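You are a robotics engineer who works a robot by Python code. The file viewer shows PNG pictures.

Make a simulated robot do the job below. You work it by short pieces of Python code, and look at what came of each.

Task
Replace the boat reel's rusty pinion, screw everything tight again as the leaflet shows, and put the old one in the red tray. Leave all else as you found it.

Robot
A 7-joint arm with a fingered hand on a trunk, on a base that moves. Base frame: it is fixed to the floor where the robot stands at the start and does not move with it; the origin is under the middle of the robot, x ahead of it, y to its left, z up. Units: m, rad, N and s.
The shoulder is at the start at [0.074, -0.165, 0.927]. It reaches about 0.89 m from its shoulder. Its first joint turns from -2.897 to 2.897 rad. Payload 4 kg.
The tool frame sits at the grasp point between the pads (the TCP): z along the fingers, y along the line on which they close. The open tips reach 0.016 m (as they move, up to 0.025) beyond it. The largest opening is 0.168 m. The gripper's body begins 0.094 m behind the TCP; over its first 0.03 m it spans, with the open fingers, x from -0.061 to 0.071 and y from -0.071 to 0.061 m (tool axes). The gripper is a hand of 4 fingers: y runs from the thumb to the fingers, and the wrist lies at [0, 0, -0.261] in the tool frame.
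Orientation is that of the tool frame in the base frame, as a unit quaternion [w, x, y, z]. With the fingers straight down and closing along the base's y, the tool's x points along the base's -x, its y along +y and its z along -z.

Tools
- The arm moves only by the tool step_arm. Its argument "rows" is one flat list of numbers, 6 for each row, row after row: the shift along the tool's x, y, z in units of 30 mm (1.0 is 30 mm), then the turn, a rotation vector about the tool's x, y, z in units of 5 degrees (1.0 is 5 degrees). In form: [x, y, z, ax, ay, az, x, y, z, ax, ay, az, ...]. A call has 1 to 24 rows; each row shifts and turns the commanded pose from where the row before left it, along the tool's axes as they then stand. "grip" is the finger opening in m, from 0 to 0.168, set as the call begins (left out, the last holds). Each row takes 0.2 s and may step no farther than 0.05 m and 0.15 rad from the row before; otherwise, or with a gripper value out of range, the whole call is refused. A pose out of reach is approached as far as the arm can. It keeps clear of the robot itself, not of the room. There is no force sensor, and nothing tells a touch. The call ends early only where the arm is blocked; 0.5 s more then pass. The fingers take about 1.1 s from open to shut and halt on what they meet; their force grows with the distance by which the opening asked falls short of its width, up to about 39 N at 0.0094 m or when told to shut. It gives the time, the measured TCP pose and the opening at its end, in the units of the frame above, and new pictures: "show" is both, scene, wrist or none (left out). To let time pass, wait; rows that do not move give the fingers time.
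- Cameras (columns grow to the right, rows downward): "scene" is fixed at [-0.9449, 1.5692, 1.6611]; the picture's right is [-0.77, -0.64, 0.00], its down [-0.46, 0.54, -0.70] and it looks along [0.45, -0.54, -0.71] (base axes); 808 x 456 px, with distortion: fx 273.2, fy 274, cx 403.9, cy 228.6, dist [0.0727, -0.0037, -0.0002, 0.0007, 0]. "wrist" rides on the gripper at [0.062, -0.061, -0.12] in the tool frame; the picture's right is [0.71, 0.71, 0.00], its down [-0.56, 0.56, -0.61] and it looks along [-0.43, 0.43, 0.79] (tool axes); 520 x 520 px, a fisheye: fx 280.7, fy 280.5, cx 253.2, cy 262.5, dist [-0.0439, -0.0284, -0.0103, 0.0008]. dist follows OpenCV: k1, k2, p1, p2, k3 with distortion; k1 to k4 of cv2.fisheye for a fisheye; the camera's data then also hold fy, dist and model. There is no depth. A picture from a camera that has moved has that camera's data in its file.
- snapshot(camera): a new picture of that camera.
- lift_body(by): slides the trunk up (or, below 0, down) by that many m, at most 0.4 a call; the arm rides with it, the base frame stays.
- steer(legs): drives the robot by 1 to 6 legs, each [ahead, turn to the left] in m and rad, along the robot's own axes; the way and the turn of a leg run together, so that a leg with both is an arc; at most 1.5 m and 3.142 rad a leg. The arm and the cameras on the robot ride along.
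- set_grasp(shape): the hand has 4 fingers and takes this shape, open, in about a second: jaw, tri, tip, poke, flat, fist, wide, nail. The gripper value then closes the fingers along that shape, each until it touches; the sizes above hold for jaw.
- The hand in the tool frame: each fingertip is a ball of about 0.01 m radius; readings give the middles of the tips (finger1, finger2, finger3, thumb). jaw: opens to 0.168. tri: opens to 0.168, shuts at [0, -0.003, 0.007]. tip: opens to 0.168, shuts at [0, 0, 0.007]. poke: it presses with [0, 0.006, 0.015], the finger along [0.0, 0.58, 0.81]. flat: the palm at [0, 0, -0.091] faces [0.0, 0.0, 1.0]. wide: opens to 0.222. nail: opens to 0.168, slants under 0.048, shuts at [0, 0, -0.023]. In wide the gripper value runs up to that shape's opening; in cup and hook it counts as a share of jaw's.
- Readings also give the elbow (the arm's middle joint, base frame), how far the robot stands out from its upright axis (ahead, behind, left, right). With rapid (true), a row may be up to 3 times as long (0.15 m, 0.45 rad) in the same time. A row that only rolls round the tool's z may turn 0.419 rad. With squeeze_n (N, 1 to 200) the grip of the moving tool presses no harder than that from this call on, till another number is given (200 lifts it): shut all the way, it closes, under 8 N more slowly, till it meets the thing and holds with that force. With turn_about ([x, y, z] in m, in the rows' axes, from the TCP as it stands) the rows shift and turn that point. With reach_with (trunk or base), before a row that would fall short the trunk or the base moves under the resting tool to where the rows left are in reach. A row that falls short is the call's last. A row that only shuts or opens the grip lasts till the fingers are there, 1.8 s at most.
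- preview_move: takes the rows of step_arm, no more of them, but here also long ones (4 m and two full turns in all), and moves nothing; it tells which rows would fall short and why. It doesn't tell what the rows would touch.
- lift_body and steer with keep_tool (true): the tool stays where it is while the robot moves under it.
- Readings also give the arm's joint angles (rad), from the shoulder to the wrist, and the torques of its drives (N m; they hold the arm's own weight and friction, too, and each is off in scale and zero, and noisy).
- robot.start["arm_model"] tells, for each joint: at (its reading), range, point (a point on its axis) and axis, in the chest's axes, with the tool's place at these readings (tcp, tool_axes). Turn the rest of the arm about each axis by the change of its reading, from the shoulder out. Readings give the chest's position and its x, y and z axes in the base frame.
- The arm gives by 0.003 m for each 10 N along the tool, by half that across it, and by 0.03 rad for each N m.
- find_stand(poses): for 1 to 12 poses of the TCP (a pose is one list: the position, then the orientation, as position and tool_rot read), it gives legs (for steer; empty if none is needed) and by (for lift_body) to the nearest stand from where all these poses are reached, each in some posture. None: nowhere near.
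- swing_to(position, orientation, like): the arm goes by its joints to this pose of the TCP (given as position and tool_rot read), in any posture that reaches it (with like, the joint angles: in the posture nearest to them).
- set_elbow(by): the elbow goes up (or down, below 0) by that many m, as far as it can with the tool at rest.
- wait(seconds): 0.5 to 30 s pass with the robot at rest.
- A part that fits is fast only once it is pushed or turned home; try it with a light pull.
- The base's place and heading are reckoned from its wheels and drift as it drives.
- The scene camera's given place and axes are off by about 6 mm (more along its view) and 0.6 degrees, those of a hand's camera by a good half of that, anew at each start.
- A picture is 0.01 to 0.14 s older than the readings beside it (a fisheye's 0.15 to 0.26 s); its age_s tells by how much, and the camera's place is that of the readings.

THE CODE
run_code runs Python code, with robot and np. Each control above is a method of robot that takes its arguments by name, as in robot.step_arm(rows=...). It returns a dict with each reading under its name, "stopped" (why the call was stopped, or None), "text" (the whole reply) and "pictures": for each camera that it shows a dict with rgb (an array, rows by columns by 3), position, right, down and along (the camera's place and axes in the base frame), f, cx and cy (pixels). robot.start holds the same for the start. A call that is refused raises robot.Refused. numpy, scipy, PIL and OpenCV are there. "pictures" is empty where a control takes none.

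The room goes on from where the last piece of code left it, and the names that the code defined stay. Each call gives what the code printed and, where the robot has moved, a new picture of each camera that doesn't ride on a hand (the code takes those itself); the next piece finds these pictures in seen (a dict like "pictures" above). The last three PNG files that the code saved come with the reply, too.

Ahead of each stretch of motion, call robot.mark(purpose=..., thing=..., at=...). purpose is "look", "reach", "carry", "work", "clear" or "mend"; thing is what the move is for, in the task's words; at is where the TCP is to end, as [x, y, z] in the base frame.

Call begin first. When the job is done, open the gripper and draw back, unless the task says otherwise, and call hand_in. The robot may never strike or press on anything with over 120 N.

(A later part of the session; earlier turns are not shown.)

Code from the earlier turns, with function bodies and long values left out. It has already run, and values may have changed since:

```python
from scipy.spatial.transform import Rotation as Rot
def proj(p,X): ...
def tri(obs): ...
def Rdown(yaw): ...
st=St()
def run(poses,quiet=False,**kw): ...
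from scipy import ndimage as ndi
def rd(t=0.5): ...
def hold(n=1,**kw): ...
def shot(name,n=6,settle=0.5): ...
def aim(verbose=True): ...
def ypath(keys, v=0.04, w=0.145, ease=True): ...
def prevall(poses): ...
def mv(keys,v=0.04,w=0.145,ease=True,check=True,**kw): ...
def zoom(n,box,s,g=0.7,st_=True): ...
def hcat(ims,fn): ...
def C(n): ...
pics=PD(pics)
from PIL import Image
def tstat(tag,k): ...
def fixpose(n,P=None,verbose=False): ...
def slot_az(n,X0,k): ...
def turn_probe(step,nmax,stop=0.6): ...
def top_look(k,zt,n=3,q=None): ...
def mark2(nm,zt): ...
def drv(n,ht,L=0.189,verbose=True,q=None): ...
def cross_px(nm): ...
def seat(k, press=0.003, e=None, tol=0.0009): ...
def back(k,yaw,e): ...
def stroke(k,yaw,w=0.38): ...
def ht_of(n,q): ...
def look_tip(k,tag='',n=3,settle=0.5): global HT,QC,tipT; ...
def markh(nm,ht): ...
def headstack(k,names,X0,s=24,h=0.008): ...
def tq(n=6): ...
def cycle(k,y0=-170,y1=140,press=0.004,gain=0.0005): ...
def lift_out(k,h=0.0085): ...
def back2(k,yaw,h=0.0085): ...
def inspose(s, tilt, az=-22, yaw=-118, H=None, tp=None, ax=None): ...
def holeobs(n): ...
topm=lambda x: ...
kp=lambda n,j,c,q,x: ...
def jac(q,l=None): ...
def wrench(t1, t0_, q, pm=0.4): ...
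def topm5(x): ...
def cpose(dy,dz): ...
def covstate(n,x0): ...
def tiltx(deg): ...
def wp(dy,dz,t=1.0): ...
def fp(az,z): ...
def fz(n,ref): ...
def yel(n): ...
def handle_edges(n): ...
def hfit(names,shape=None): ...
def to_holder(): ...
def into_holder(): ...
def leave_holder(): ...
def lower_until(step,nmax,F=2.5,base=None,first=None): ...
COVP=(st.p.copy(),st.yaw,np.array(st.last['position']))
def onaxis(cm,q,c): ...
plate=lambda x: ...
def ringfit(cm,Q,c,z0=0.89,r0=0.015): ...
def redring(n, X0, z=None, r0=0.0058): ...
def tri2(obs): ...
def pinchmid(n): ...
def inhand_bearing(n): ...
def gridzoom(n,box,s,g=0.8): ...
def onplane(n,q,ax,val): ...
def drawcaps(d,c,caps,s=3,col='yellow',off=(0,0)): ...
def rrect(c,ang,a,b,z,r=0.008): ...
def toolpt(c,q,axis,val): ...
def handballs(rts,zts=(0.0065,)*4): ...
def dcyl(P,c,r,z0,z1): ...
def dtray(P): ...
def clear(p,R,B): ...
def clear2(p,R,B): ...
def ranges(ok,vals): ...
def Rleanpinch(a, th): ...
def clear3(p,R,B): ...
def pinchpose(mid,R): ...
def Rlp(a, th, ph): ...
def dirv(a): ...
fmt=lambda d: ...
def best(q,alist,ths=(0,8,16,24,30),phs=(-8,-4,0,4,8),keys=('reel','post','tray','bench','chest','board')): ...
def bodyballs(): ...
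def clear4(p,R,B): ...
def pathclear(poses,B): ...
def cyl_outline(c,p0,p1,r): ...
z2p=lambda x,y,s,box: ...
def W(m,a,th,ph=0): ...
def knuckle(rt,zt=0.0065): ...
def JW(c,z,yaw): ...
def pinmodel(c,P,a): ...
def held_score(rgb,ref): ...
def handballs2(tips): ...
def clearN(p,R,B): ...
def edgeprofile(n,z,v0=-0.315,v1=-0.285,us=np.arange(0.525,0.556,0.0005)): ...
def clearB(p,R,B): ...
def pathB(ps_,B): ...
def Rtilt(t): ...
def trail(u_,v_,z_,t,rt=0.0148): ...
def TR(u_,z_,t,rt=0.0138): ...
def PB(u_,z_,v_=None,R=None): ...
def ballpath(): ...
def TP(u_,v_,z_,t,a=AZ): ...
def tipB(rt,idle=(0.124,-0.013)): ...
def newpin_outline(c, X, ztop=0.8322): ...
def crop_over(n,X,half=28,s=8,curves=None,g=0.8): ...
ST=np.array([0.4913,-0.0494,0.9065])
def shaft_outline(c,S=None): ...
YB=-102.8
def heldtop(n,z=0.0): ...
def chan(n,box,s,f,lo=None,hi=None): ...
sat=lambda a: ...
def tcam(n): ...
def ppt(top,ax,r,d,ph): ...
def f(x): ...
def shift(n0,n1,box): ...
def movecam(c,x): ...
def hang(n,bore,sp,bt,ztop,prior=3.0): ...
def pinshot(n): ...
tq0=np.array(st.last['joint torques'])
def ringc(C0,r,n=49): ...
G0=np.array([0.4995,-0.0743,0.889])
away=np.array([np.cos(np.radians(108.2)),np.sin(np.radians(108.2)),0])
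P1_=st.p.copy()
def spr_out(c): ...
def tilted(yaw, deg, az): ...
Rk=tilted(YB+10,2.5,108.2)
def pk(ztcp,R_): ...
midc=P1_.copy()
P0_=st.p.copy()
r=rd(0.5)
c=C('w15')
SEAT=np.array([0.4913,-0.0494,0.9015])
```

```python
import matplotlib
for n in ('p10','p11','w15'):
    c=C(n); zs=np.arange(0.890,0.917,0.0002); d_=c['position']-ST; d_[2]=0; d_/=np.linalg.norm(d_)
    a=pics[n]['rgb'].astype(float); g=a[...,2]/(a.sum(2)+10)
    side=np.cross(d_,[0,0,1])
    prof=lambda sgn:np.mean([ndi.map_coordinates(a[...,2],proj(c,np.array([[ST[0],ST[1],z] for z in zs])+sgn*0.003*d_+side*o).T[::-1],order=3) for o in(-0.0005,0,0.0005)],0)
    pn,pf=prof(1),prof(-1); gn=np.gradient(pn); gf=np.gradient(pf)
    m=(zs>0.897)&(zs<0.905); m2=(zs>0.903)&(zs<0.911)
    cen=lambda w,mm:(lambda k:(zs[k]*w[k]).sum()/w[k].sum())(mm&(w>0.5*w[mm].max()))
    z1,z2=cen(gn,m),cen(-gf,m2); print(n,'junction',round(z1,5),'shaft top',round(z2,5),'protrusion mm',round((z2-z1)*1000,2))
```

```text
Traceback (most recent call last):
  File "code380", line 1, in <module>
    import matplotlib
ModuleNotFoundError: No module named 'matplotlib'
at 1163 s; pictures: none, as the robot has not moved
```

```python
for n in ('p10','p11','w15'):
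    c=C(n); zs=np.arange(0.890,0.917,0.0002); d_=c['position']-ST; d_[2]=0; d_/=np.linalg.norm(d_)
    a=pics[n]['rgb'].astype(float)
    side=np.cross(d_,[0,0,1])
    prof=lambda sgn:np.mean([ndi.map_coordinates(a[...,2],proj(c,np.array([[ST[0],ST[1],z] for z in zs])+sgn*0.003*d_+side*o).T[::-1],order=3) for o in(-0.0005,0,0.0005)],0)
    pn,pf=prof(1),prof(-1); gn=np.gradient(pn); gf=np.gradient(pf)
    m=(zs>0.897)&(zs<0.905); m2=(zs>0.903)&(zs<0.911)
    cen=lambda w,mm:(lambda k:(zs[k]*w[k]).sum()/w[k].sum())(mm&(w>0.5*w[mm].max()))
    z1,z2=cen(gn,m),cen(-gf,m2); print(n,'junction',round(z1,5),'shaft top',round(z2,5),'protrusion mm',round((z2-z1)*1000,2))
for n in ('p6','p7','p8','p9'): print(n,pics[n]['cmd'][0],C(n)['tcp'],pics[n]['last']['grip_width'],pics[n]['last']['fingertips'][1],pics[n]['last']['fingertips'][3])
print(redring('w2',np.array([0.647,-0.1445,0.8205])),redring('w1',np.array([0.647,-0.1445,0.8205])),redring('w4',np.array([0.647,-0.1445,0.8205])))
```

```text
p10 junction 0.90174 shaft top 0.90671 protrusion mm 4.98
p11 junction 0.902 shaft top 0.9072 protrusion mm 5.19
w15 junction 0.90112 shaft top 0.90665 protrusion mm 5.52
p6 [ 0.6474 -0.1428  0.853 ] [ 0.6474 -0.1471  0.8541] 0.0087 [-0.0004, 0.0133, 0.007] [0.0004, -0.0117, 0.0054]
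p7 [ 0.6477 -0.1398  0.8293] [ 0.6472 -0.1427  0.8309] 0.0087 [-0.0004, 0.0133, 0.007] [0.0004, -0.0117, 0.0054]
p8 [ 0.6481 -0.1409  0.8245] [ 0.648  -0.1443  0.826 ] 0.0087 [-0.0004, 0.0133, 0.007] [0.0004, -0.0117, 0.0054]
p9 [ 0.6481 -0.1409  0.8695] [ 0.6474 -0.1423  0.8698] 0.0258 [-0.0006, 0.0234, 0.0068] [-0.0003, -0.0232, 0.0075]
(array([ 0.6467, -0.1448,  0.8205]), array([324.4652, 152.8087]), np.float64(5.4030170470867525), np.float64(0.37266756221965136)) (array([ 0.6471, -0.1447,  0.8205]), array([317.2132, 141.0352]), np.float64(5.314977797356711), np.float64(0.3468585087404894)) (array([ 0.6463, -0.1438,  0.8205]), array([309.7482, 135.7711]), np.float64(5.258153110748406), np.float64(0.3175926029612802))
at 1163 s; pictures: none, as the robot has not moved
```

```python
YK=-68
keys=[((0.4915,-0.047,0.945),st.yaw,0.02),((0.503,-0.044,0.969),st.yaw,0.02),((0.56,-0.07,0.965),-69,0.035),((0.63,-0.13,0.90),YK,0.04),((0.6468,-0.1425,0.862),YK,0.03),((0.6468,-0.1425,0.846),YK,0.012)]
aim(False); ps_=ypath(keys); print(len(ps_),pathB(ps_[2:],tipB(0.023))); prevall(ps_)
for B_ in (tipB(0.023),tipB(0.0135,(0.106,0.001))): print({k:round(float(v)*1000,1) for k,v in clearB(np.array([0.647,-0.1447,0.826]),Rdown(YK),B_).items()})
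robot.mark(purpose='reach',thing='bearing',at=[0.647,-0.1447,0.826])
r=mv(keys,grip=0.026)
shot('w16'); fixpose('w16',verbose=True); BP=np.array([0.647,-0.1447,0.8205]); print(redring('w16',BP),pinchmid('w16'))
hcat([crop_over('w16',BP,half=50,s=8),Image.fromarray(pics['w16']['rgb']).resize((800,800))],'a.png')
```

```text
12 {'reel': 9.0, 'post': 35.1, 'plate': 57.4, 'tray': 59.5, 'chest': 157.4, 'board': 22.0, 'rod': 162.1, 'body': 48.9, 'newpin': 47.1, 'pegs': 13.8, 'bolts': 71.2}
{'reel': 48.5, 'post': 35.0, 'plate': 41.8, 'tray': 46.7, 'chest': 214.3, 'board': 2.0, 'rod': 160.3, 'body': 45.8, 'newpin': 40.8, 'pegs': 4.2, 'bolts': 58.9}
{'reel': 53.5, 'post': 40.2, 'plate': 34.6, 'tray': 51.5, 'chest': 223.9, 'board': 2.0, 'rod': 160.3, 'body': 45.8, 'newpin': 22.6, 'pegs': -5.3, 'bolts': 44.7}
t 1165.5 pos [0.647, -0.1457, 0.8477] err mm [ 0.2 -3.2  1.7] rot err deg [-0.16 -0.03 -0.56] grip 0.0247 stopped None
w16 ['boltBR', 'T2', 'T3'] [ 0.14 -0.86 -0.31 -0.01  0.   -0.01] cost 0.7
(array([ 0.6464, -0.1446,  0.8205]), array([258.143 , 216.9998]), np.float64(5.203669442263798), np.float64(0.2822996797743408)) [ 0.6469 -0.147   0.8407]
at 1166 s; pictures: scene, a.png
```

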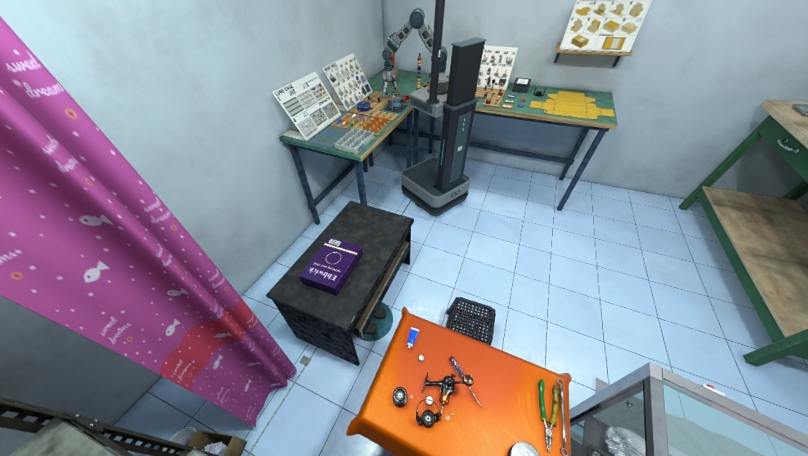

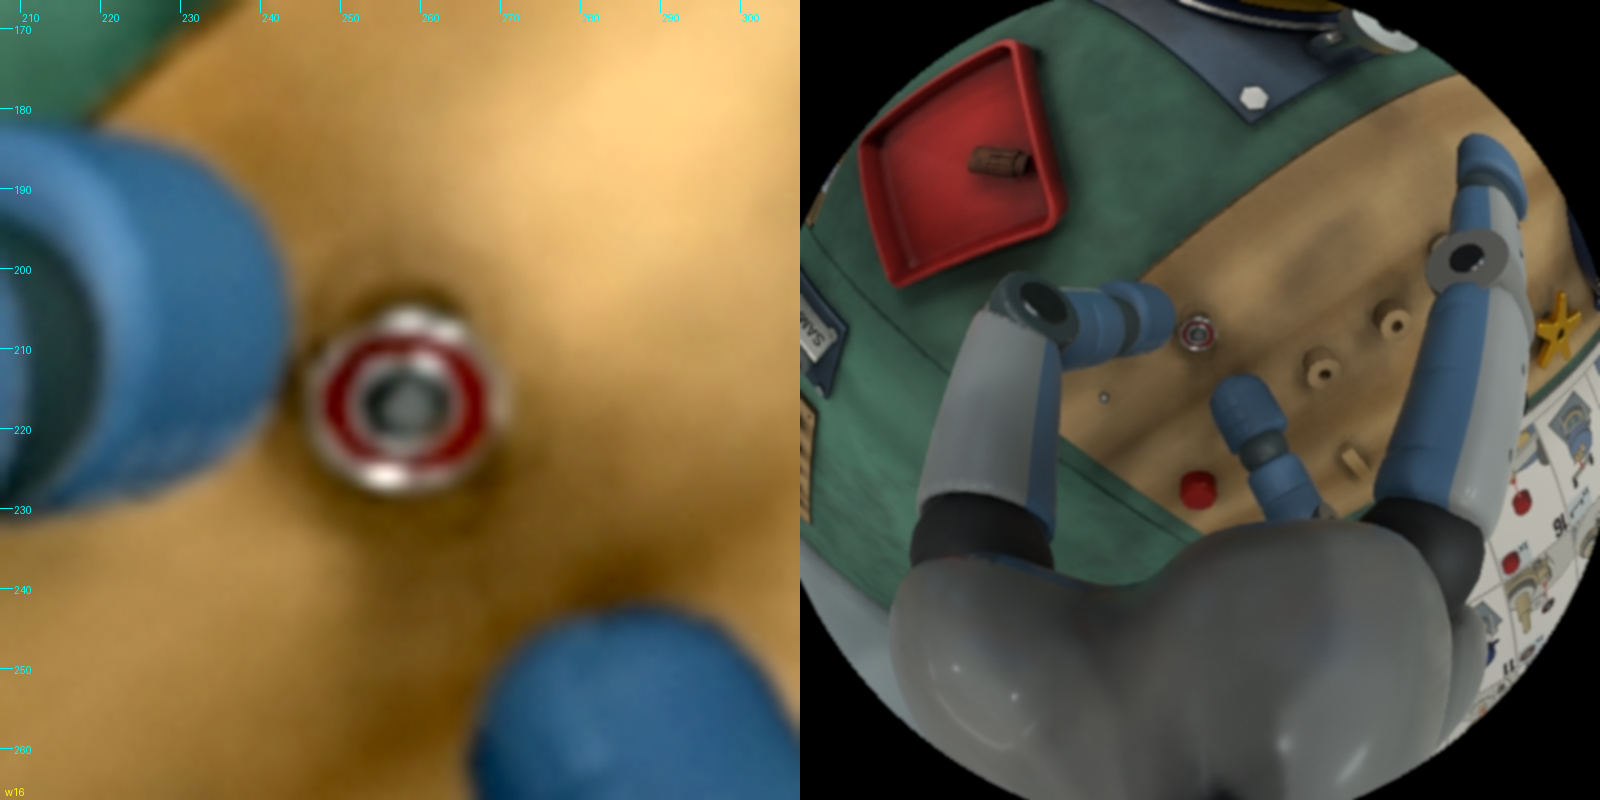

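```python
ob=[]
for n in ['w1','w2','w3','w4','w16','w5','p9','p55','p53','p51','p34','p43','p50']:
    c=C(n); q=proj(c,BP)
    if not(15<q[0]<505 and 15<q[1]<330): print(n,'out',q); continue
    X,q1,rr,sc=redring(n,BP); print(n,np.round(X,4),round(rr,2),round(sc,2),np.round(c['position'],3))
    if sc>0.15: ob.append((c,q1))
print(tri(ob))
print('on reel',[ (n,redring(n,np.array([0.4913,-0.0494,0.906]))) for n in('p1','p2','p3')])
```

```text
w1 [ 0.6471 -0.1447  0.8205] 5.32 0.35 [ 0.598 -0.153  0.975]
w2 [ 0.6467 -0.1448  0.8205] 5.41 0.37 [ 0.596 -0.152  0.955]
w3 [ 0.6467 -0.1449  0.8205] 5.42 0.38 [ 0.596 -0.153  0.953]
w4 [ 0.6463 -0.1438  0.8205] 5.26 0.32 [ 0.596 -0.151  0.996]
w16 [ 0.6464 -0.1446  0.8205] 5.2 0.28 [ 0.57  -0.114  0.969]
w5 [ 0.6464 -0.1422  0.8205] 3.74 0.02 [0.448 0.023 1.079]
p9 [ 0.6466 -0.1445  0.8205] 5.23 0.27 [ 0.569 -0.112  0.991]
p55 [ 0.6478 -0.1451  0.8205] 5.37 0.4 [ 0.654 -0.178  0.952]
p53 [ 0.6478 -0.1451  0.8205] 5.35 0.41 [ 0.661 -0.176  0.953]
p51 [ 0.6478 -0.1449  0.8205] 5.28 0.4 [ 0.666 -0.172  0.966]
p34 [ 0.6473 -0.1453  0.8205] 5.16 0.24 [ 0.609 -0.22   1.022]
p43 [ 0.6471 -0.1459  0.8205] 5.26 0.24 [ 0.607 -0.223  1.021]
p50 [ 0.647  -0.1458  0.8205] 5.1 0.15 [ 0.596 -0.221  0.958]
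(array([ 0.6475, -0.1446,  0.8184]), [array([-0.3, -0.3]), array([0.1, 0. ]), array([ 0.3, -0.1]), array([-0.7,  1.5]), array([ 0.6, -0.2]), array([ 0.4, -0.1]), array([0.2, 0.1]), array([0.1, 0.1]), array([ 0.1, -0.2]), array([ 0.3, -0.1]), array([-0.2,  0.5]), array([0.3, 0.2])])
on reel [('p1', (array([ 0.4911, -0.0492,  0.906 ]), array([254.7875, 192.5184]), np.float64(5.300340172850853), np.float64(0.23216769375381724))), ('p2', (array([ 0.4913, -0.0489,  0.906 ]), array([256.4552, 217.9721]), np.float64(5.391240261123409), np.float64(0.2782491845081609))), ('p3', (array([ 0.4913, -0.0487,  0.906 ]), array([257.6766, 239.9762]), np.float64(5.32049000375683), np.float64(0.3479832269018737)))]
at 1166 s; pictures: none, as the robot has not moved
```

```python
BP=np.array([0.6475,-0.1446,0.8184]); X=redring('w16',BP)[0]; pm_=pinchmid('w16'); print(X,pm_)
aim(True); tq0=np.array(st.last['joint torques']); P0_=st.p.copy(); d_=np.array([X[0]-pm_[0],X[1]-pm_[1],0.8192-pm_[2]]); print(d_)
r=run([(P0_+np.array([d_[0]*a,d_[1]*a,d_[2]*b]),st.R) for a,b in((0.6,0.2),(1,0.5),(1,0.78),(1,0.94),(1,1))])
def bshot(n,Xg):
    shot(n); fixpose(n); c=C(n); X,q,rr,sc=redring(n,Xg); f_=np.array(st.last['fingertips'])
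    print(n,'tcp',np.round(c['tcp'],4),'ring',np.round(X,4),np.round(q,1),round(rr,2),round(sc,2),'ring-mid tool mm',np.round((X-pinchmid(n))@c['Rt']*1000,2),'tips',f_[1],f_[3],'F',wrench(st.last['joint torques'],tq0,st.last['joint angles'],pm=0.15)[0][:3])
    crop_over(n,Xg,half=45,s=9).save('a.png'); return X
X=bshot('w17',BP)
```

```text
[ 0.6475 -0.145   0.8184] [ 0.6469 -0.147   0.8407]
  aim-tracked mm [-0.7 -1.6  0.2]
[ 0.0006  0.002  -0.0215]
t 1167.2 pos [0.6466, -0.1427, 0.8253] err mm [-0.1 -0.5  0.6] rot err deg [-0.16 -0.03 -0.56] grip 0.0247 stopped None
w17 tcp [ 0.6473 -0.1434  0.8259] ring [ 0.6476 -0.1449  0.8184] [253.2 238.1] 5.4 0.34 ring-mid tool mm [-0.84 -0.22  0.43] tips [-0.0003  0.022   0.0079] [-0.0011 -0.022   0.0063] F [-0.5  -0.17 -3.9 ]
at 1168 s; pictures: scene, a.png
```

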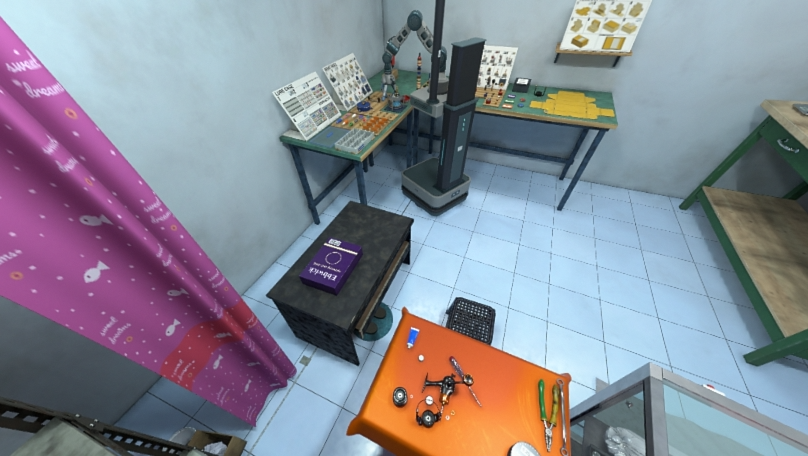

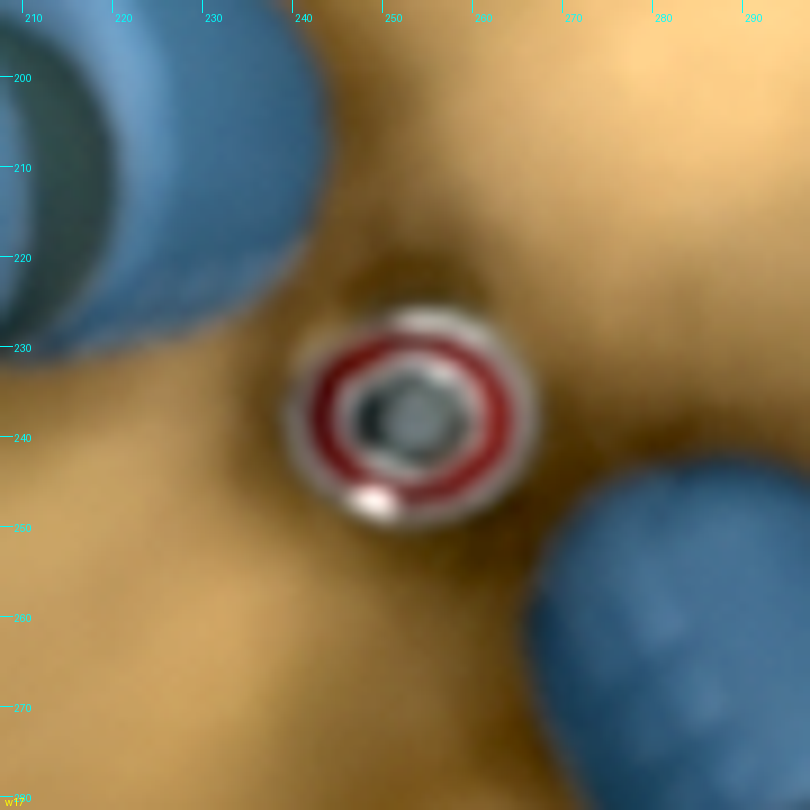

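```python
aim(True); P0_=st.p.copy(); d_=st.R[:,0]*(-0.0013)
r=run([(P0_+d_+[0,0,0.0012],st.R),(P0_+d_+[0,0,0.0006],st.R)],quiet=True)
r=hold(grip=0.0,squeeze_n=4); r=rd(0.5)
X=bshot('w18',BP)
```

```text
aim-tracked mm [-0.4  0.3  0.8]
t 1169.1 pos [0.6465, -0.1431, 0.8259] err mm [-0.7  0.3  0.6] rot err deg [-0.25  0.03 -0.56] grip 0.0079 stopped None
w18 tcp [ 0.648  -0.1445  0.826 ] ring [ 0.6487 -0.1447  0.8184] [255.7 237.8] 5.36 0.22 ring-mid tool mm [-0.38  0.79  1.02] tips [-0.0002  0.0144  0.0062] [ 0.     -0.0147  0.007 ] F [ 0.89  0.22 -0.99]
at 1170 s; pictures: scene, a.png
```

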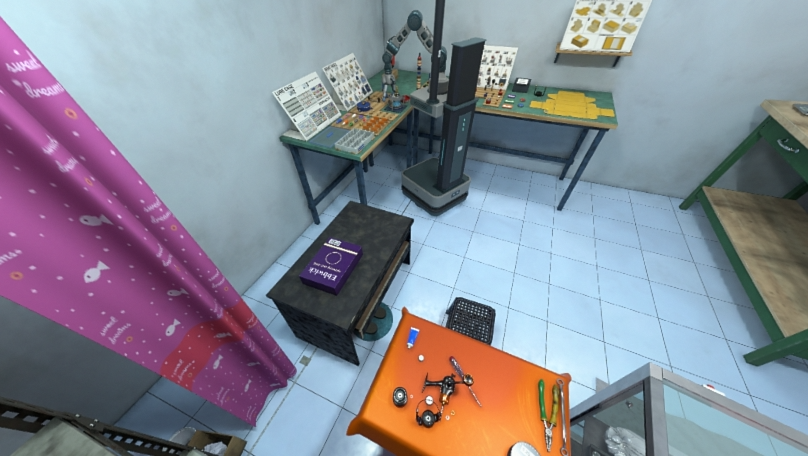

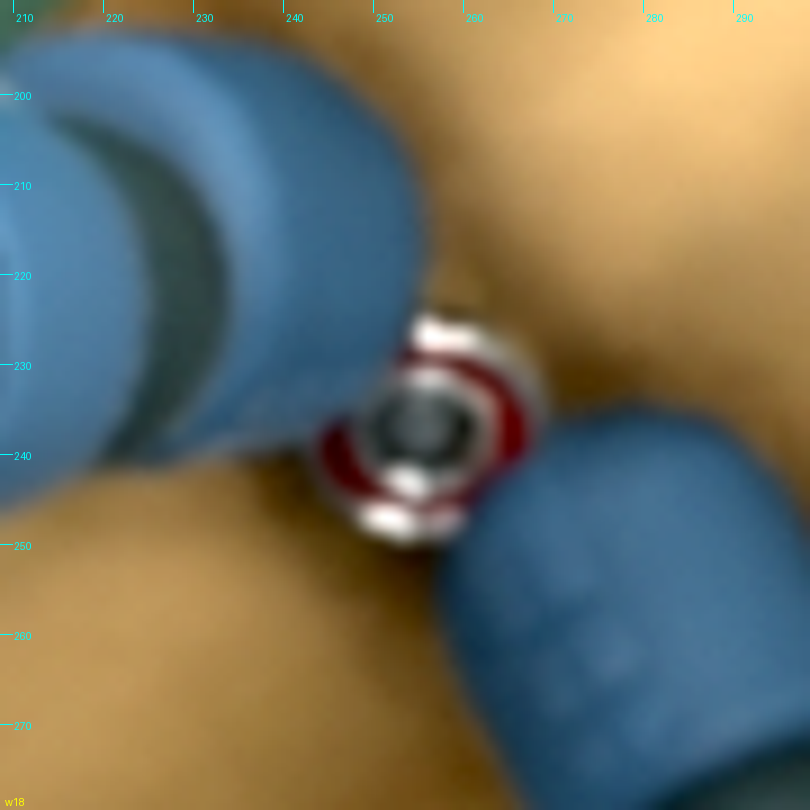

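```python
robot.mark(purpose='carry',thing='bearing',at=[0.4913,-0.0494,0.9115])
aim(True); P0_=st.p.copy()
r=run([(P0_+[0,0,0.0015],st.R),(P0_+[0,0,0.003],st.R),(P0_+[0,0,0.0038],st.R)],quiet=True)
X=bshot('w19',BP+[0,0,0.003])
hcat([zoom(n,[232,215,280,263],10,g=0.8) for n in ('w18','w19','p5','p7')],'b.png')
```

```text
aim-tracked mm [ 0.1 -0.1 -0. ]
w19 tcp [ 0.6479 -0.1442  0.8293] ring [ 0.6492 -0.1444  0.8214] [256.2 238.2] 5.25 0.22 ring-mid tool mm [0.16 0.3  1.52] tips [-0.0002  0.0144  0.0062] [-0.0013 -0.0127  0.0065] F [-0.1  -0.16 -0.66]
at 1171 s; pictures: scene, a.png, b.png
```

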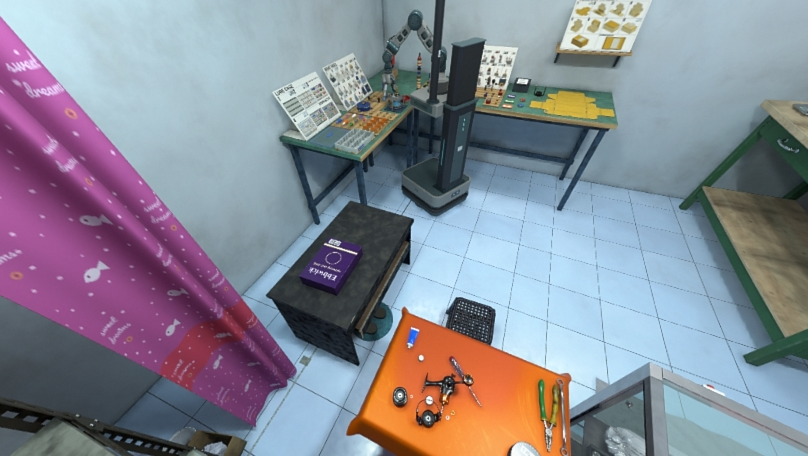

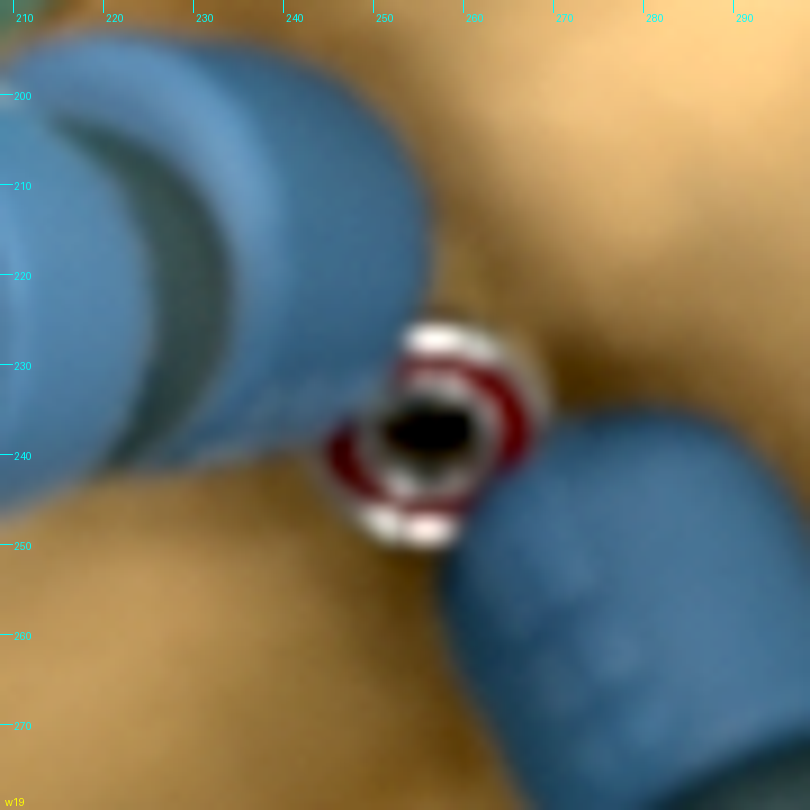

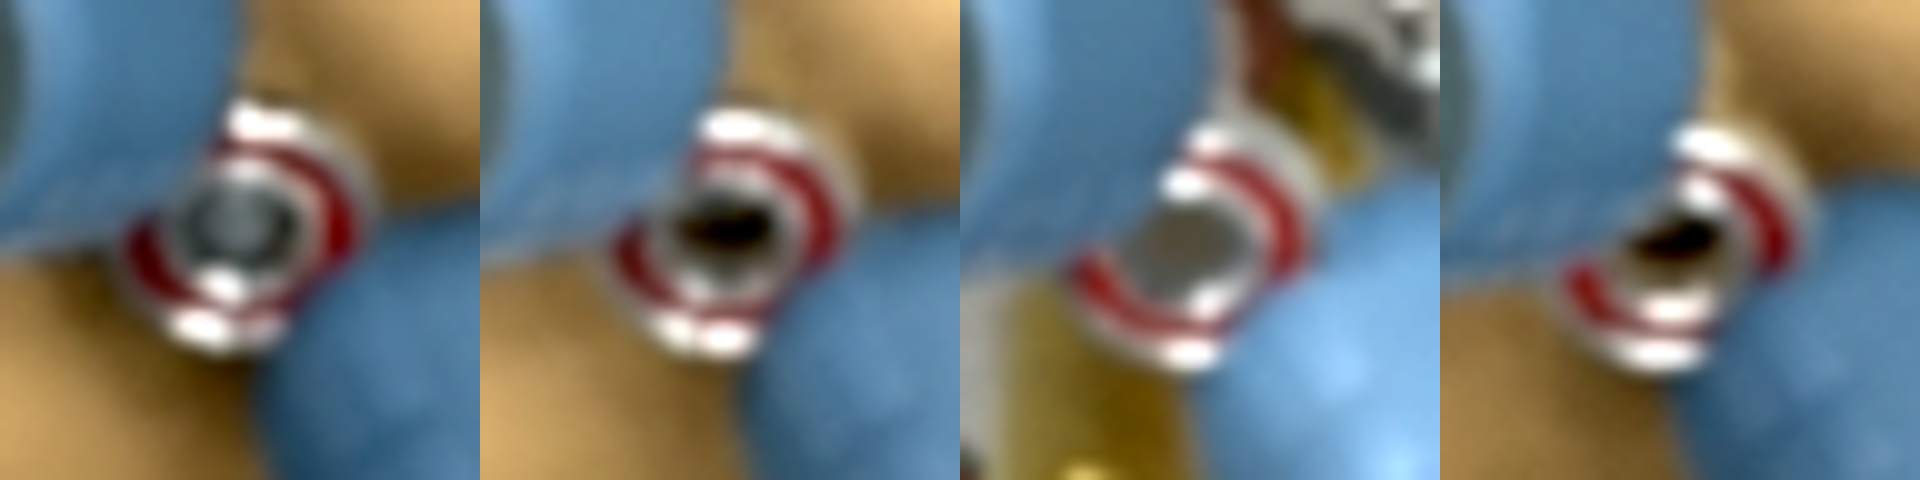

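```python
aim(False); x0,y0=st.p[:2]
keys=[((x0,y0,0.842),YK,0.008),((0.635,-0.13,0.90),-74,0.028),((0.585,-0.08,0.96),-92,0.028),((0.535,-0.05,0.968),YB,0.025),((0.503,-0.044,0.966),YB,0.018),((0.4908,-0.047,0.955),YB,0.012),((0.4906,-0.0474,0.928),YB,0.009)]
ps_=ypath(keys); print(len(ps_),pathB(ps_[3:],tipB(0.014,(0.109,0.0)))); prevall(ps_)
r=mv(keys)
def bhand(n,z=0.0075):
    c=C(n); X,q,rr,sc=redring(n,c['tcp']+c['Rt']@np.array([0,0,z])); return (X-c['tcp'])@c['Rt']*1000,q,round(rr,2),round(sc,2)
def bearshot(n):
    shot(n); fixpose(n); c=C(n); S=(ST+np.array([0.0002,0.00015,0])-c['tcp'])@c['Rt']*1000
    print(n,'tcp',np.round(c['tcp'],4),'cmd',np.round(st.p,4),'shaft top in tool',np.round(S,2),'ring',bhand(n),'tips',st.last['fingertips'][1],st.last['fingertips'][3])
    Xt=c['tcp']+c['Rt']@np.array([0,0,0.015])
    hcat([crop_over(n,Xt,half=40,s=10,curves=lambda c:shaft_outline(c)),crop_over(n,Xt,half=40,s=10)],'a.png'); return S
S=bearshot('w20'); print(bhand('w18'),bhand('w19'))
```

```text
17 {'reel': 7.8, 'post': 42.0, 'plate': 86.7, 'tray': 93.7, 'chest': 75.5, 'board': 67.1, 'rod': 167.3, 'body': 56.6, 'newpin': 55.5, 'pegs': 54.0, 'bolts': 91.5}
t 1175.1 pos [0.4914, -0.0446, 0.9273] err mm [ 0.8  2.8 -0.7] rot err deg [-0.5  -0.11 -0.52] grip 0.0079 stopped None
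w20 tcp [ 0.4912 -0.0474  0.9279] cmd [ 0.4906 -0.0474  0.928 ] shaft top in tool [-1.61  0.67 21.43] ring (array([-0.2071,  0.5548,  7.5033]), array([255.915 , 237.4817]), np.float64(5.32), np.float64(0.23)) tips [-0.0002, 0.0144, 0.0062] [0.0, -0.0145, 0.007]
(array([-0.4197,  0.5868,  7.5001]), array([255.6811, 237.749 ]), np.float64(5.36), np.float64(0.22)) (array([-0.4205,  0.9772,  7.4999]), array([256.1813, 238.1691]), np.float64(5.24), np.float64(0.22))
at 1176 s; pictures: scene, a.png
```

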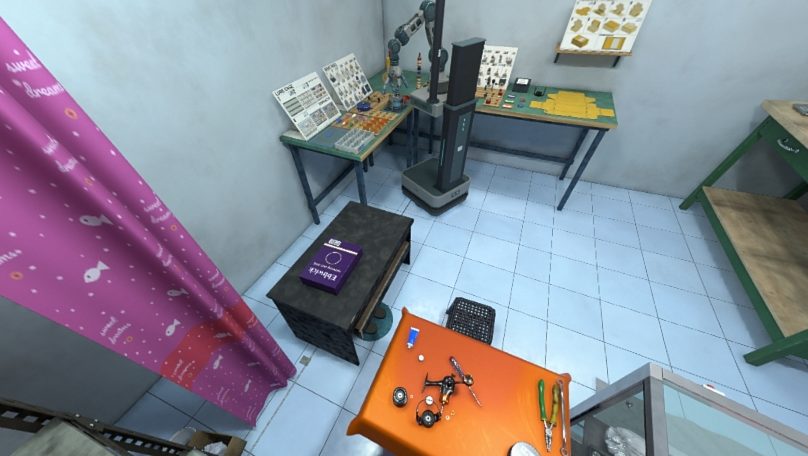

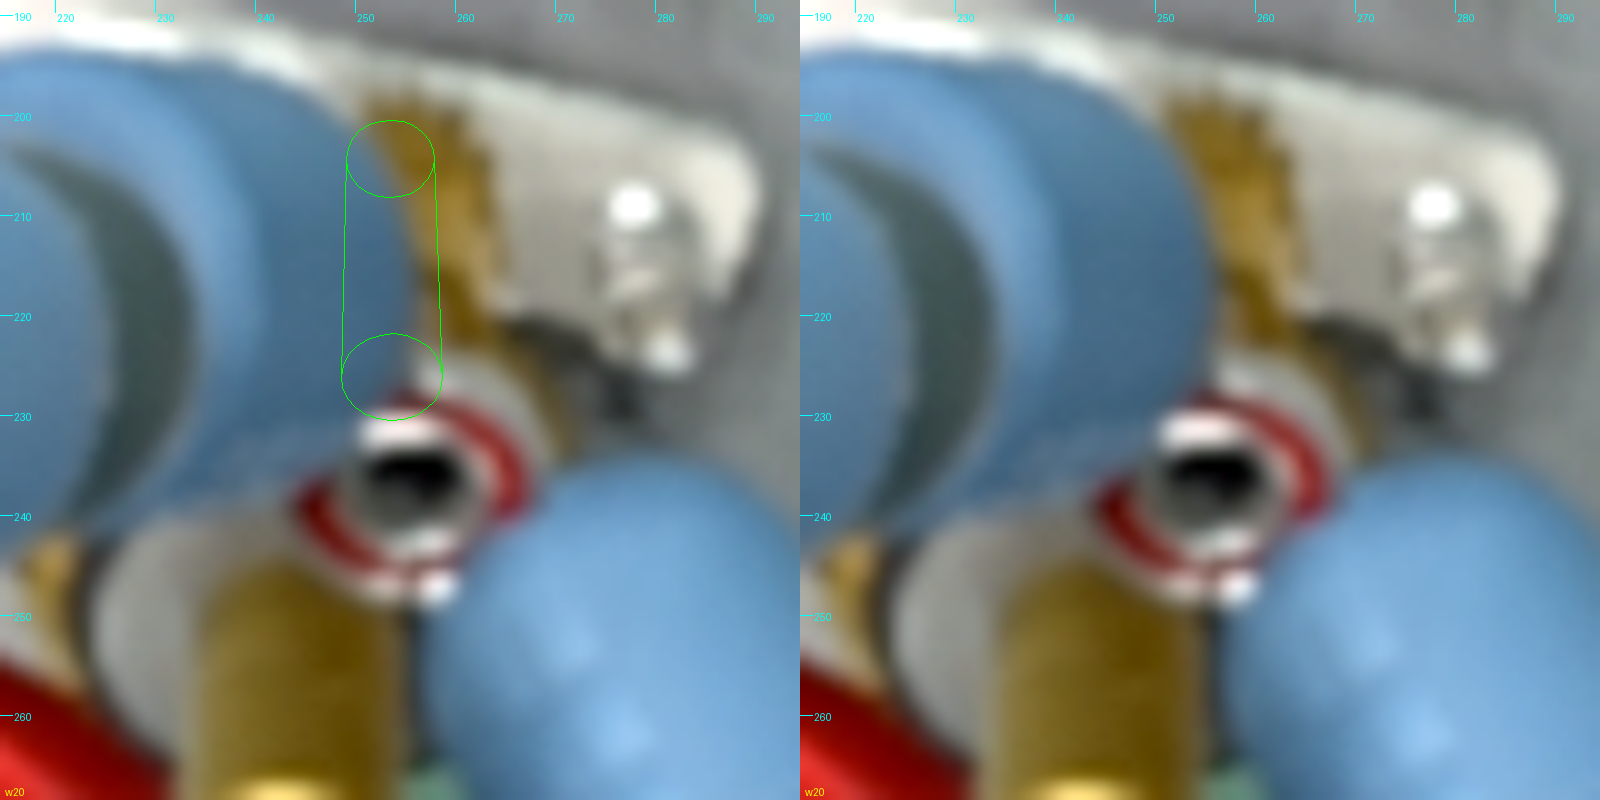

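```python
aim(True); P0_=st.p.copy(); d_=np.array([0.0,-0.0018,-0.008])
r=run([(P0_+np.array([d_[0]*a,d_[1]*a,d_[2]*b]),st.R) for a,b in((0.7,0.3),(1,0.7),(1,1))])
S=bearshot('w21')
```

```text
aim-tracked mm [ 1.1  1.9 -1. ]
t 1176.6 pos [0.4925, -0.0487, 0.92] err mm [ 0.8 -1.4  1. ] rot err deg [-0.5  -0.11 -0.44] grip 0.0079 stopped None
w21 tcp [ 0.4919 -0.0493  0.9195] cmd [ 0.4917 -0.0473  0.919 ] shaft top in tool [ 0.05 -0.49 12.95] ring (array([-0.2114,  0.5249,  7.5033]), array([255.8708, 237.4542]), np.float64(5.34), np.float64(0.23)) tips [-0.0002, 0.0144, 0.0062] [0.0, -0.0145, 0.007]
at 1177 s; pictures: scene, a.png
```

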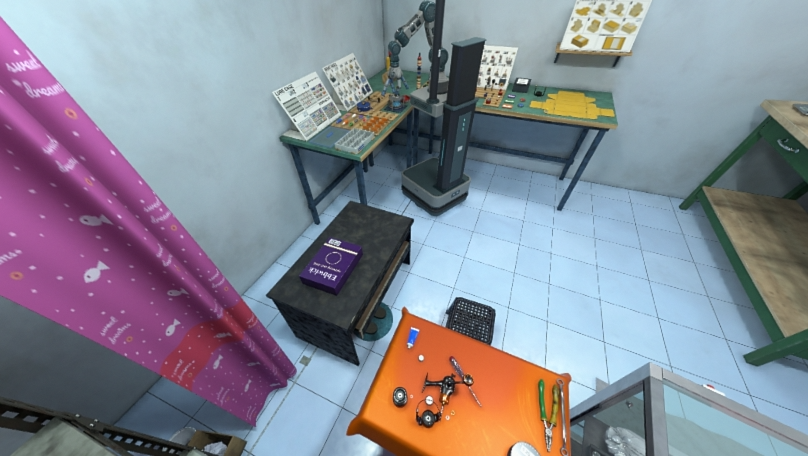

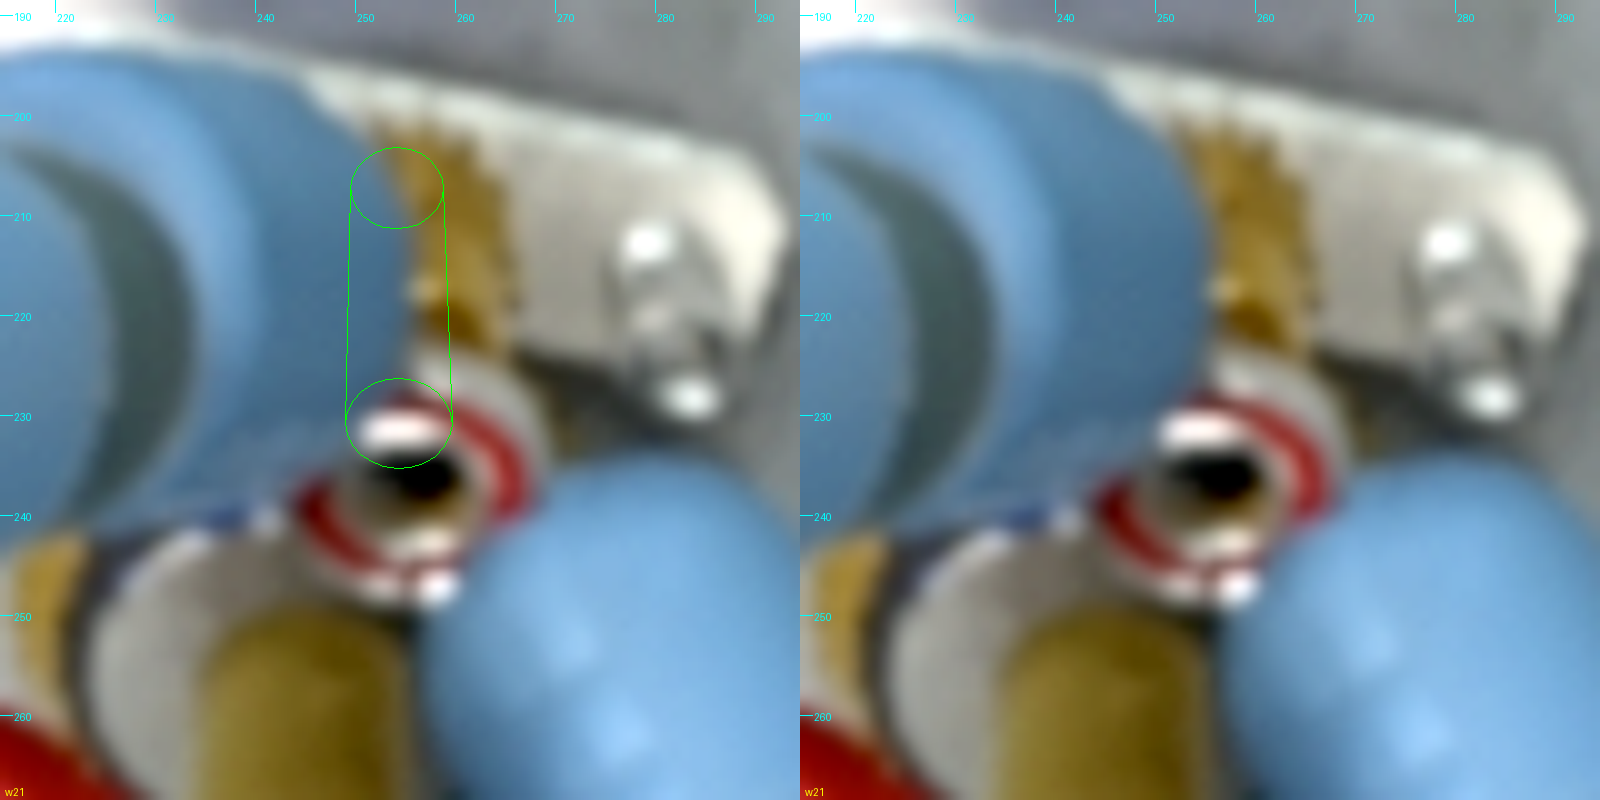

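```python
aim(True); P0_=st.p.copy(); tq0=np.array(st.last['joint torques']); d_=np.array([-0.0007,0.0002,0])
r=run([(P0_+d_+[0,0,-z],st.R) for z in (0.0002,0.001,0.0022,0.0035)])
S=bearshot('w22'); print(wrench(st.last['joint torques'],tq0,st.last['joint angles'],pm=0.15)[0])
```

```text
aim-tracked mm [ 0.  -0.2  0. ]
t 1178.4 pos [0.4913, -0.0471, 0.9153] err mm [ 0.3 -0.  -0.2] rot err deg [-0.34 -0.12 -0.44] grip 0.0078 stopped None
w22 tcp [ 0.4905 -0.0486  0.9152] cmd [ 0.491  -0.0471  0.9155] shaft top in tool [-0.36  1.11  8.69] ring (array([-0.2496,  0.584 ,  7.5042]), array([255.8974, 237.5582]), np.float64(5.33), np.float64(0.23)) tips [-0.0002, 0.0144, 0.0062] [0.0, -0.0145, 0.007]
[-0.2   0.03  0.09  0.   -0.01  0.01]
at 1179 s; pictures: scene, a.png
```

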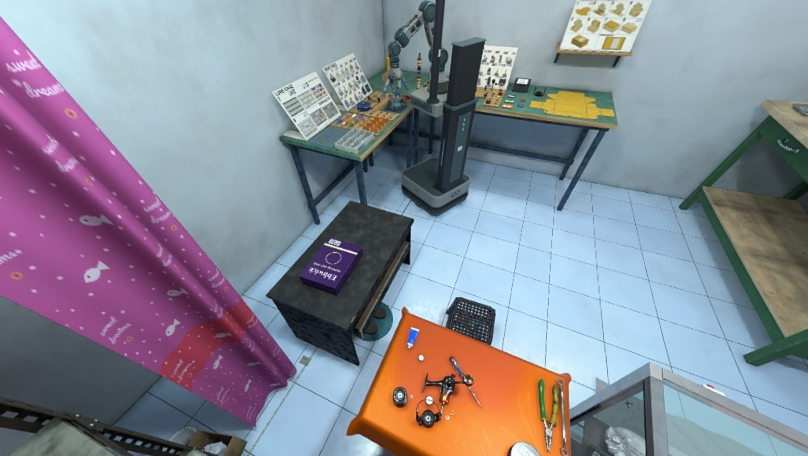

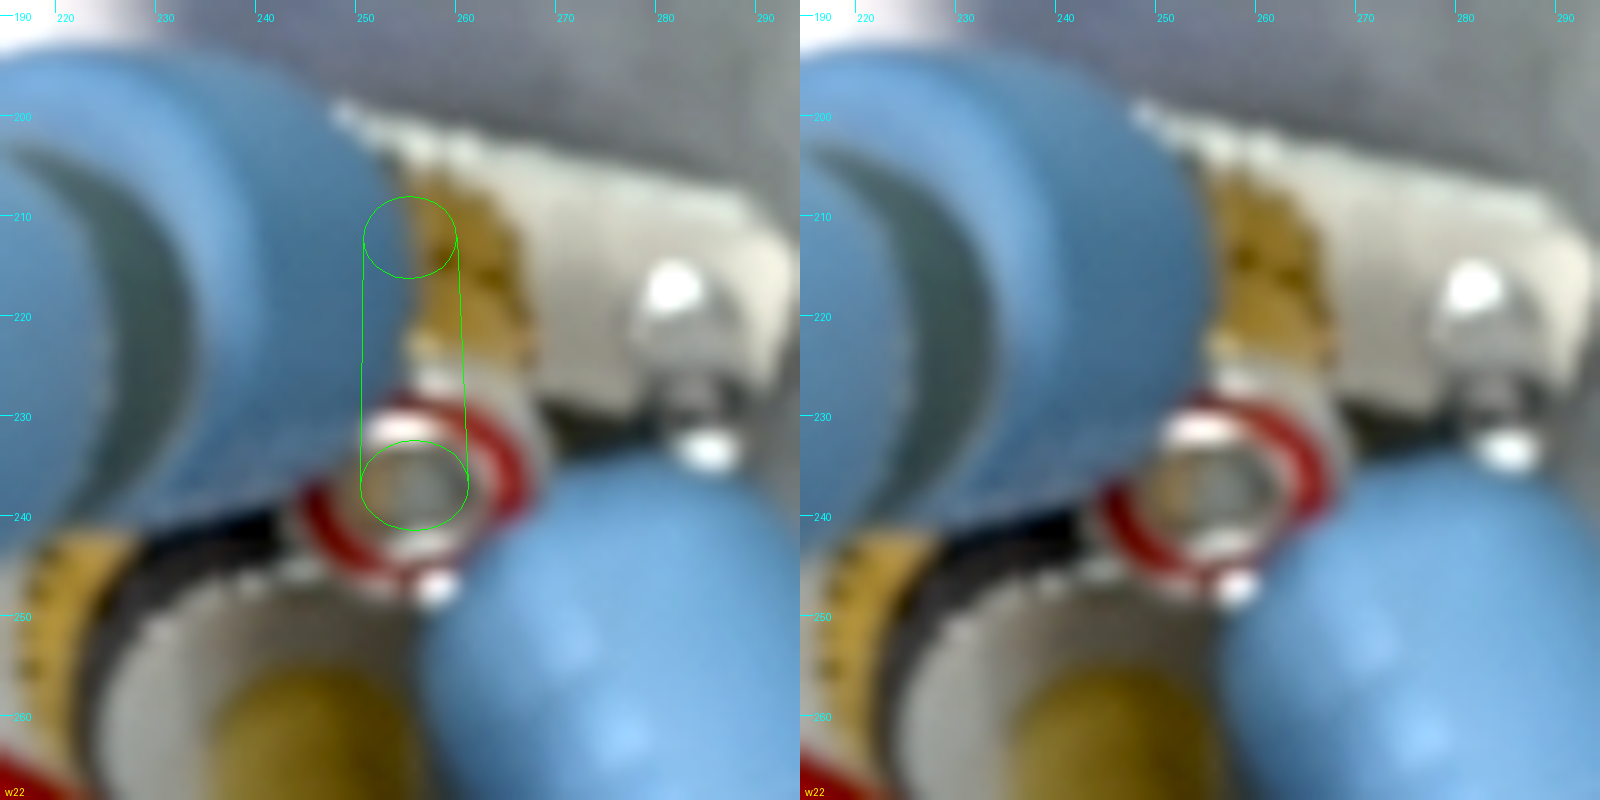

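```python
robot.mark(purpose='work',thing='bearing',at=[0.4913,-0.0494,0.9115])
P0_=st.p.copy(); d_=np.array([0.0003,-0.0003,0])
r=run([(P0_+d_+[0,0,-z],st.R) for z in (0.001,0.0022,0.0034,0.0046,0.0054)])
S=bearshot('w23'); print(wrench(st.last['joint torques'],tq0,st.last['joint angles'],pm=0.15)[0]); print(redring('w23',np.array([0.4913,-0.0494,0.9055])))
```

```text
t 1180.2 pos [0.4919, -0.0467, 0.912] err mm [0.6 0.7 1.9] rot err deg [-0.34 -0.12 -0.44] grip 0.0079 stopped None
w23 tcp [ 0.4913 -0.0483  0.9117] cmd [ 0.4913 -0.0474  0.9101] shaft top in tool [-0.82  0.33  5.25] ring (array([-1.0741,  0.8944,  7.5102]), array([255.2314, 238.7738]), np.float64(5.37), np.float64(0.25)) tips [-0.0002, 0.0144, 0.0062] [0.0, -0.0145, 0.007]
[ 0.51  0.26 -4.92 -0.01  0.03  0.06]
(array([ 0.4916, -0.0489,  0.9055]), array([255.2325, 238.7681]), np.float64(5.313682964878176), np.float64(0.25574105185671286))
at 1181 s; pictures: scene, a.png
```

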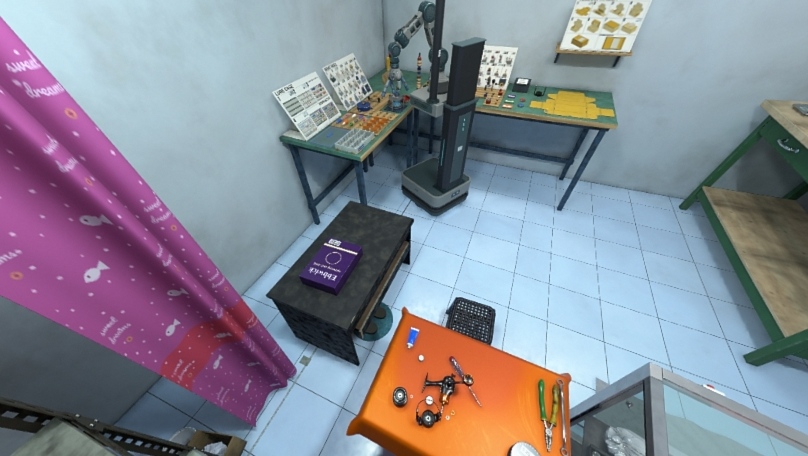

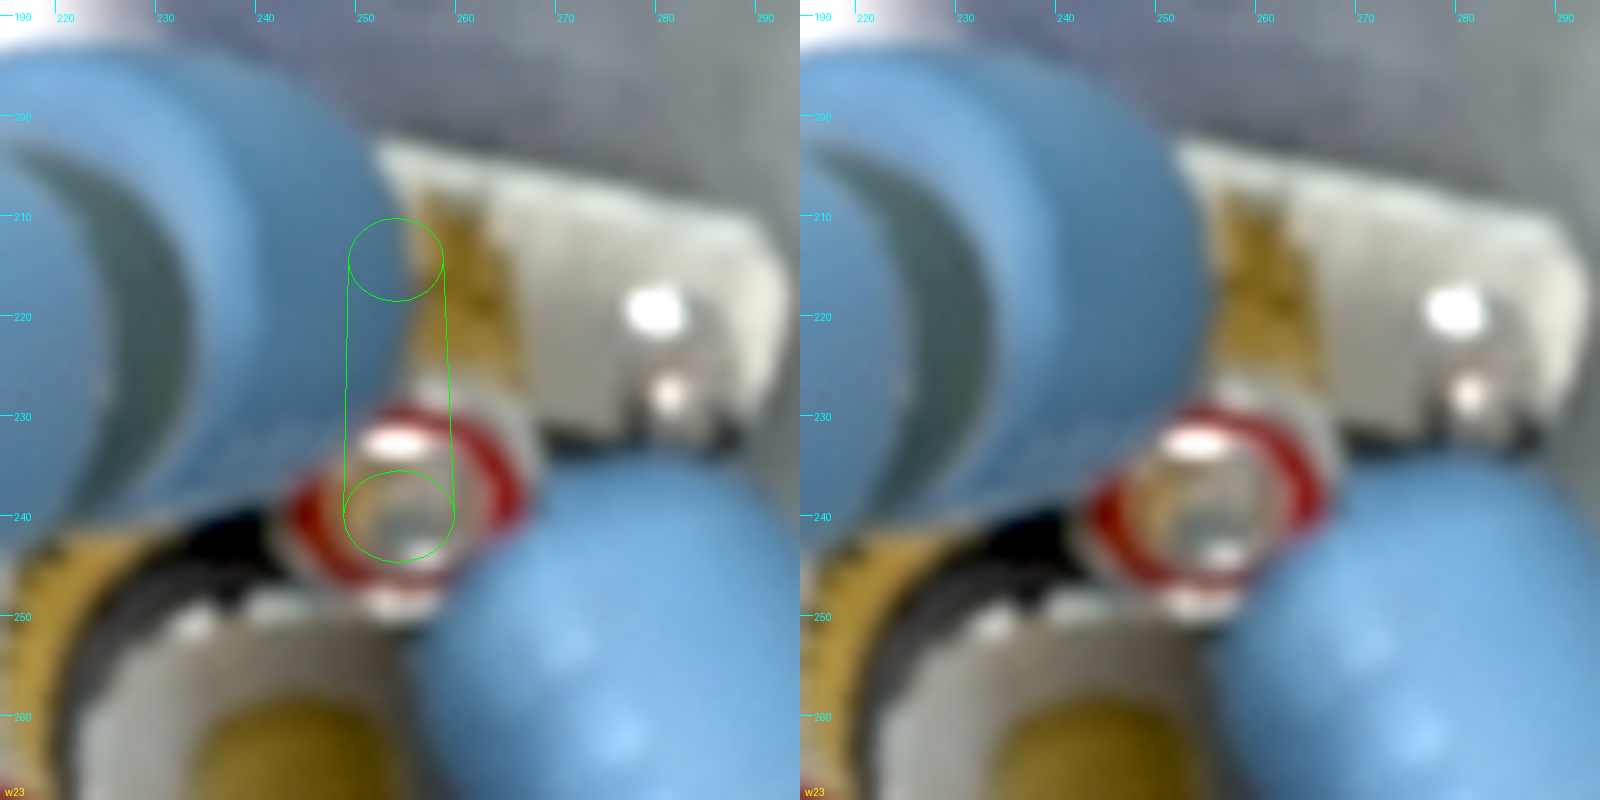

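```python
print(COVP if 'COVP' in globals() else None)
for n in ['u8','v14','v15','v16','v17','v18','v19','v20']:
    l=pics[n]['last']; c=C(n); print(n,np.round(pics[n]['cmd'][0],4),np.round(c['tcp'],4),round(np.degrees(np.arctan2(c['Rt'][1,1],c['Rt'][0,1]))-90,1),l['grip_width'],l['fingertips'])
hcat([Image.fromarray(pics[n]['rgb']).resize((660,660)) for n in ('v15','v16','v17')],'a.png')
hcat([Image.fromarray(pics[n]['rgb']).resize((660,660)) for n in ('v18','v19','v20')],'b.png')
```

```text
(array([0.6507, 0.1365, 0.835 ]), -125.3, array([0.6535, 0.1351, 0.8355]))
u8 [ 0.8958 -0.4128  1.0286] [ 0.893  -0.4147  1.0315] -118.6 0.0307 [[0.0199, 0.0001, 0.0048], [0.0009, 0.0213, 0.0046], [-0.02, -0.0004, 0.0042], [-0.0006, -0.0199, 0.0042]]
v14 [ 0.4915 -0.0482  0.925 ] [ 0.4926 -0.0502  0.9255] -118.0 0.1214 [[0.0702, 0.0002, 0.0063], [0.0002, 0.0703, 0.007], [-0.0695, 0.0002, 0.0073], [-0.0003, -0.0704, 0.0069]]
v15 [ 0.4906 -0.0476  0.9058] [ 0.4911 -0.05    0.9053] -118.0 0.0985 [[0.0586, -0.0005, 0.0066], [0.0004, 0.0587, 0.0068], [-0.0588, 0.0005, 0.0072], [-0.0003, -0.0591, 0.006]]
v16 [ 0.4906 -0.0476  0.9138] [ 0.4913 -0.0501  0.913 ] -118.0 0.0976 [[0.0586, -0.0005, 0.0066], [0.0004, 0.0587, 0.0068], [-0.0576, 0.0001, 0.0069], [-0.0001, -0.0583, 0.0061]]
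v17 [ 0.4906 -0.0476  0.9868] [ 0.4913 -0.0499  0.9874] -118.0 0.0965 [[0.0581, 0.0001, 0.0064], [0.0003, 0.0585, 0.0059], [-0.0576, 0.0001, 0.0069], [-0.0001, -0.0583, 0.0061]]
v18 [0.6507 0.1365 0.846 ] [0.6525 0.1335 0.8435] -125.8 0.0965 [[0.0581, 0.0001, 0.0064], [0.0003, 0.0585, 0.0059], [-0.0576, 0.0001, 0.0069], [0.0009, -0.0575, 0.0075]]
v19 [0.6507 0.1365 0.835 ] [0.6531 0.1344 0.8355] -125.8 0.0966 [[0.0581, 0.0001, 0.0064], [0.0003, 0.0585, 0.0059], [-0.0576, 0.0001, 0.0069], [-0.0004, -0.0586, 0.0071]]
v20 [0.625 0.1   0.95 ] [0.6261 0.0993 0.9495] -105.6 0.1142 [[0.0665, 0.0001, 0.0068], [0.0005, 0.0672, 0.0072], [-0.0658, 0.0005, 0.0067], [0.0001, -0.0673, 0.0071]]
at 1181 s; pictures: a.png, b.png
```

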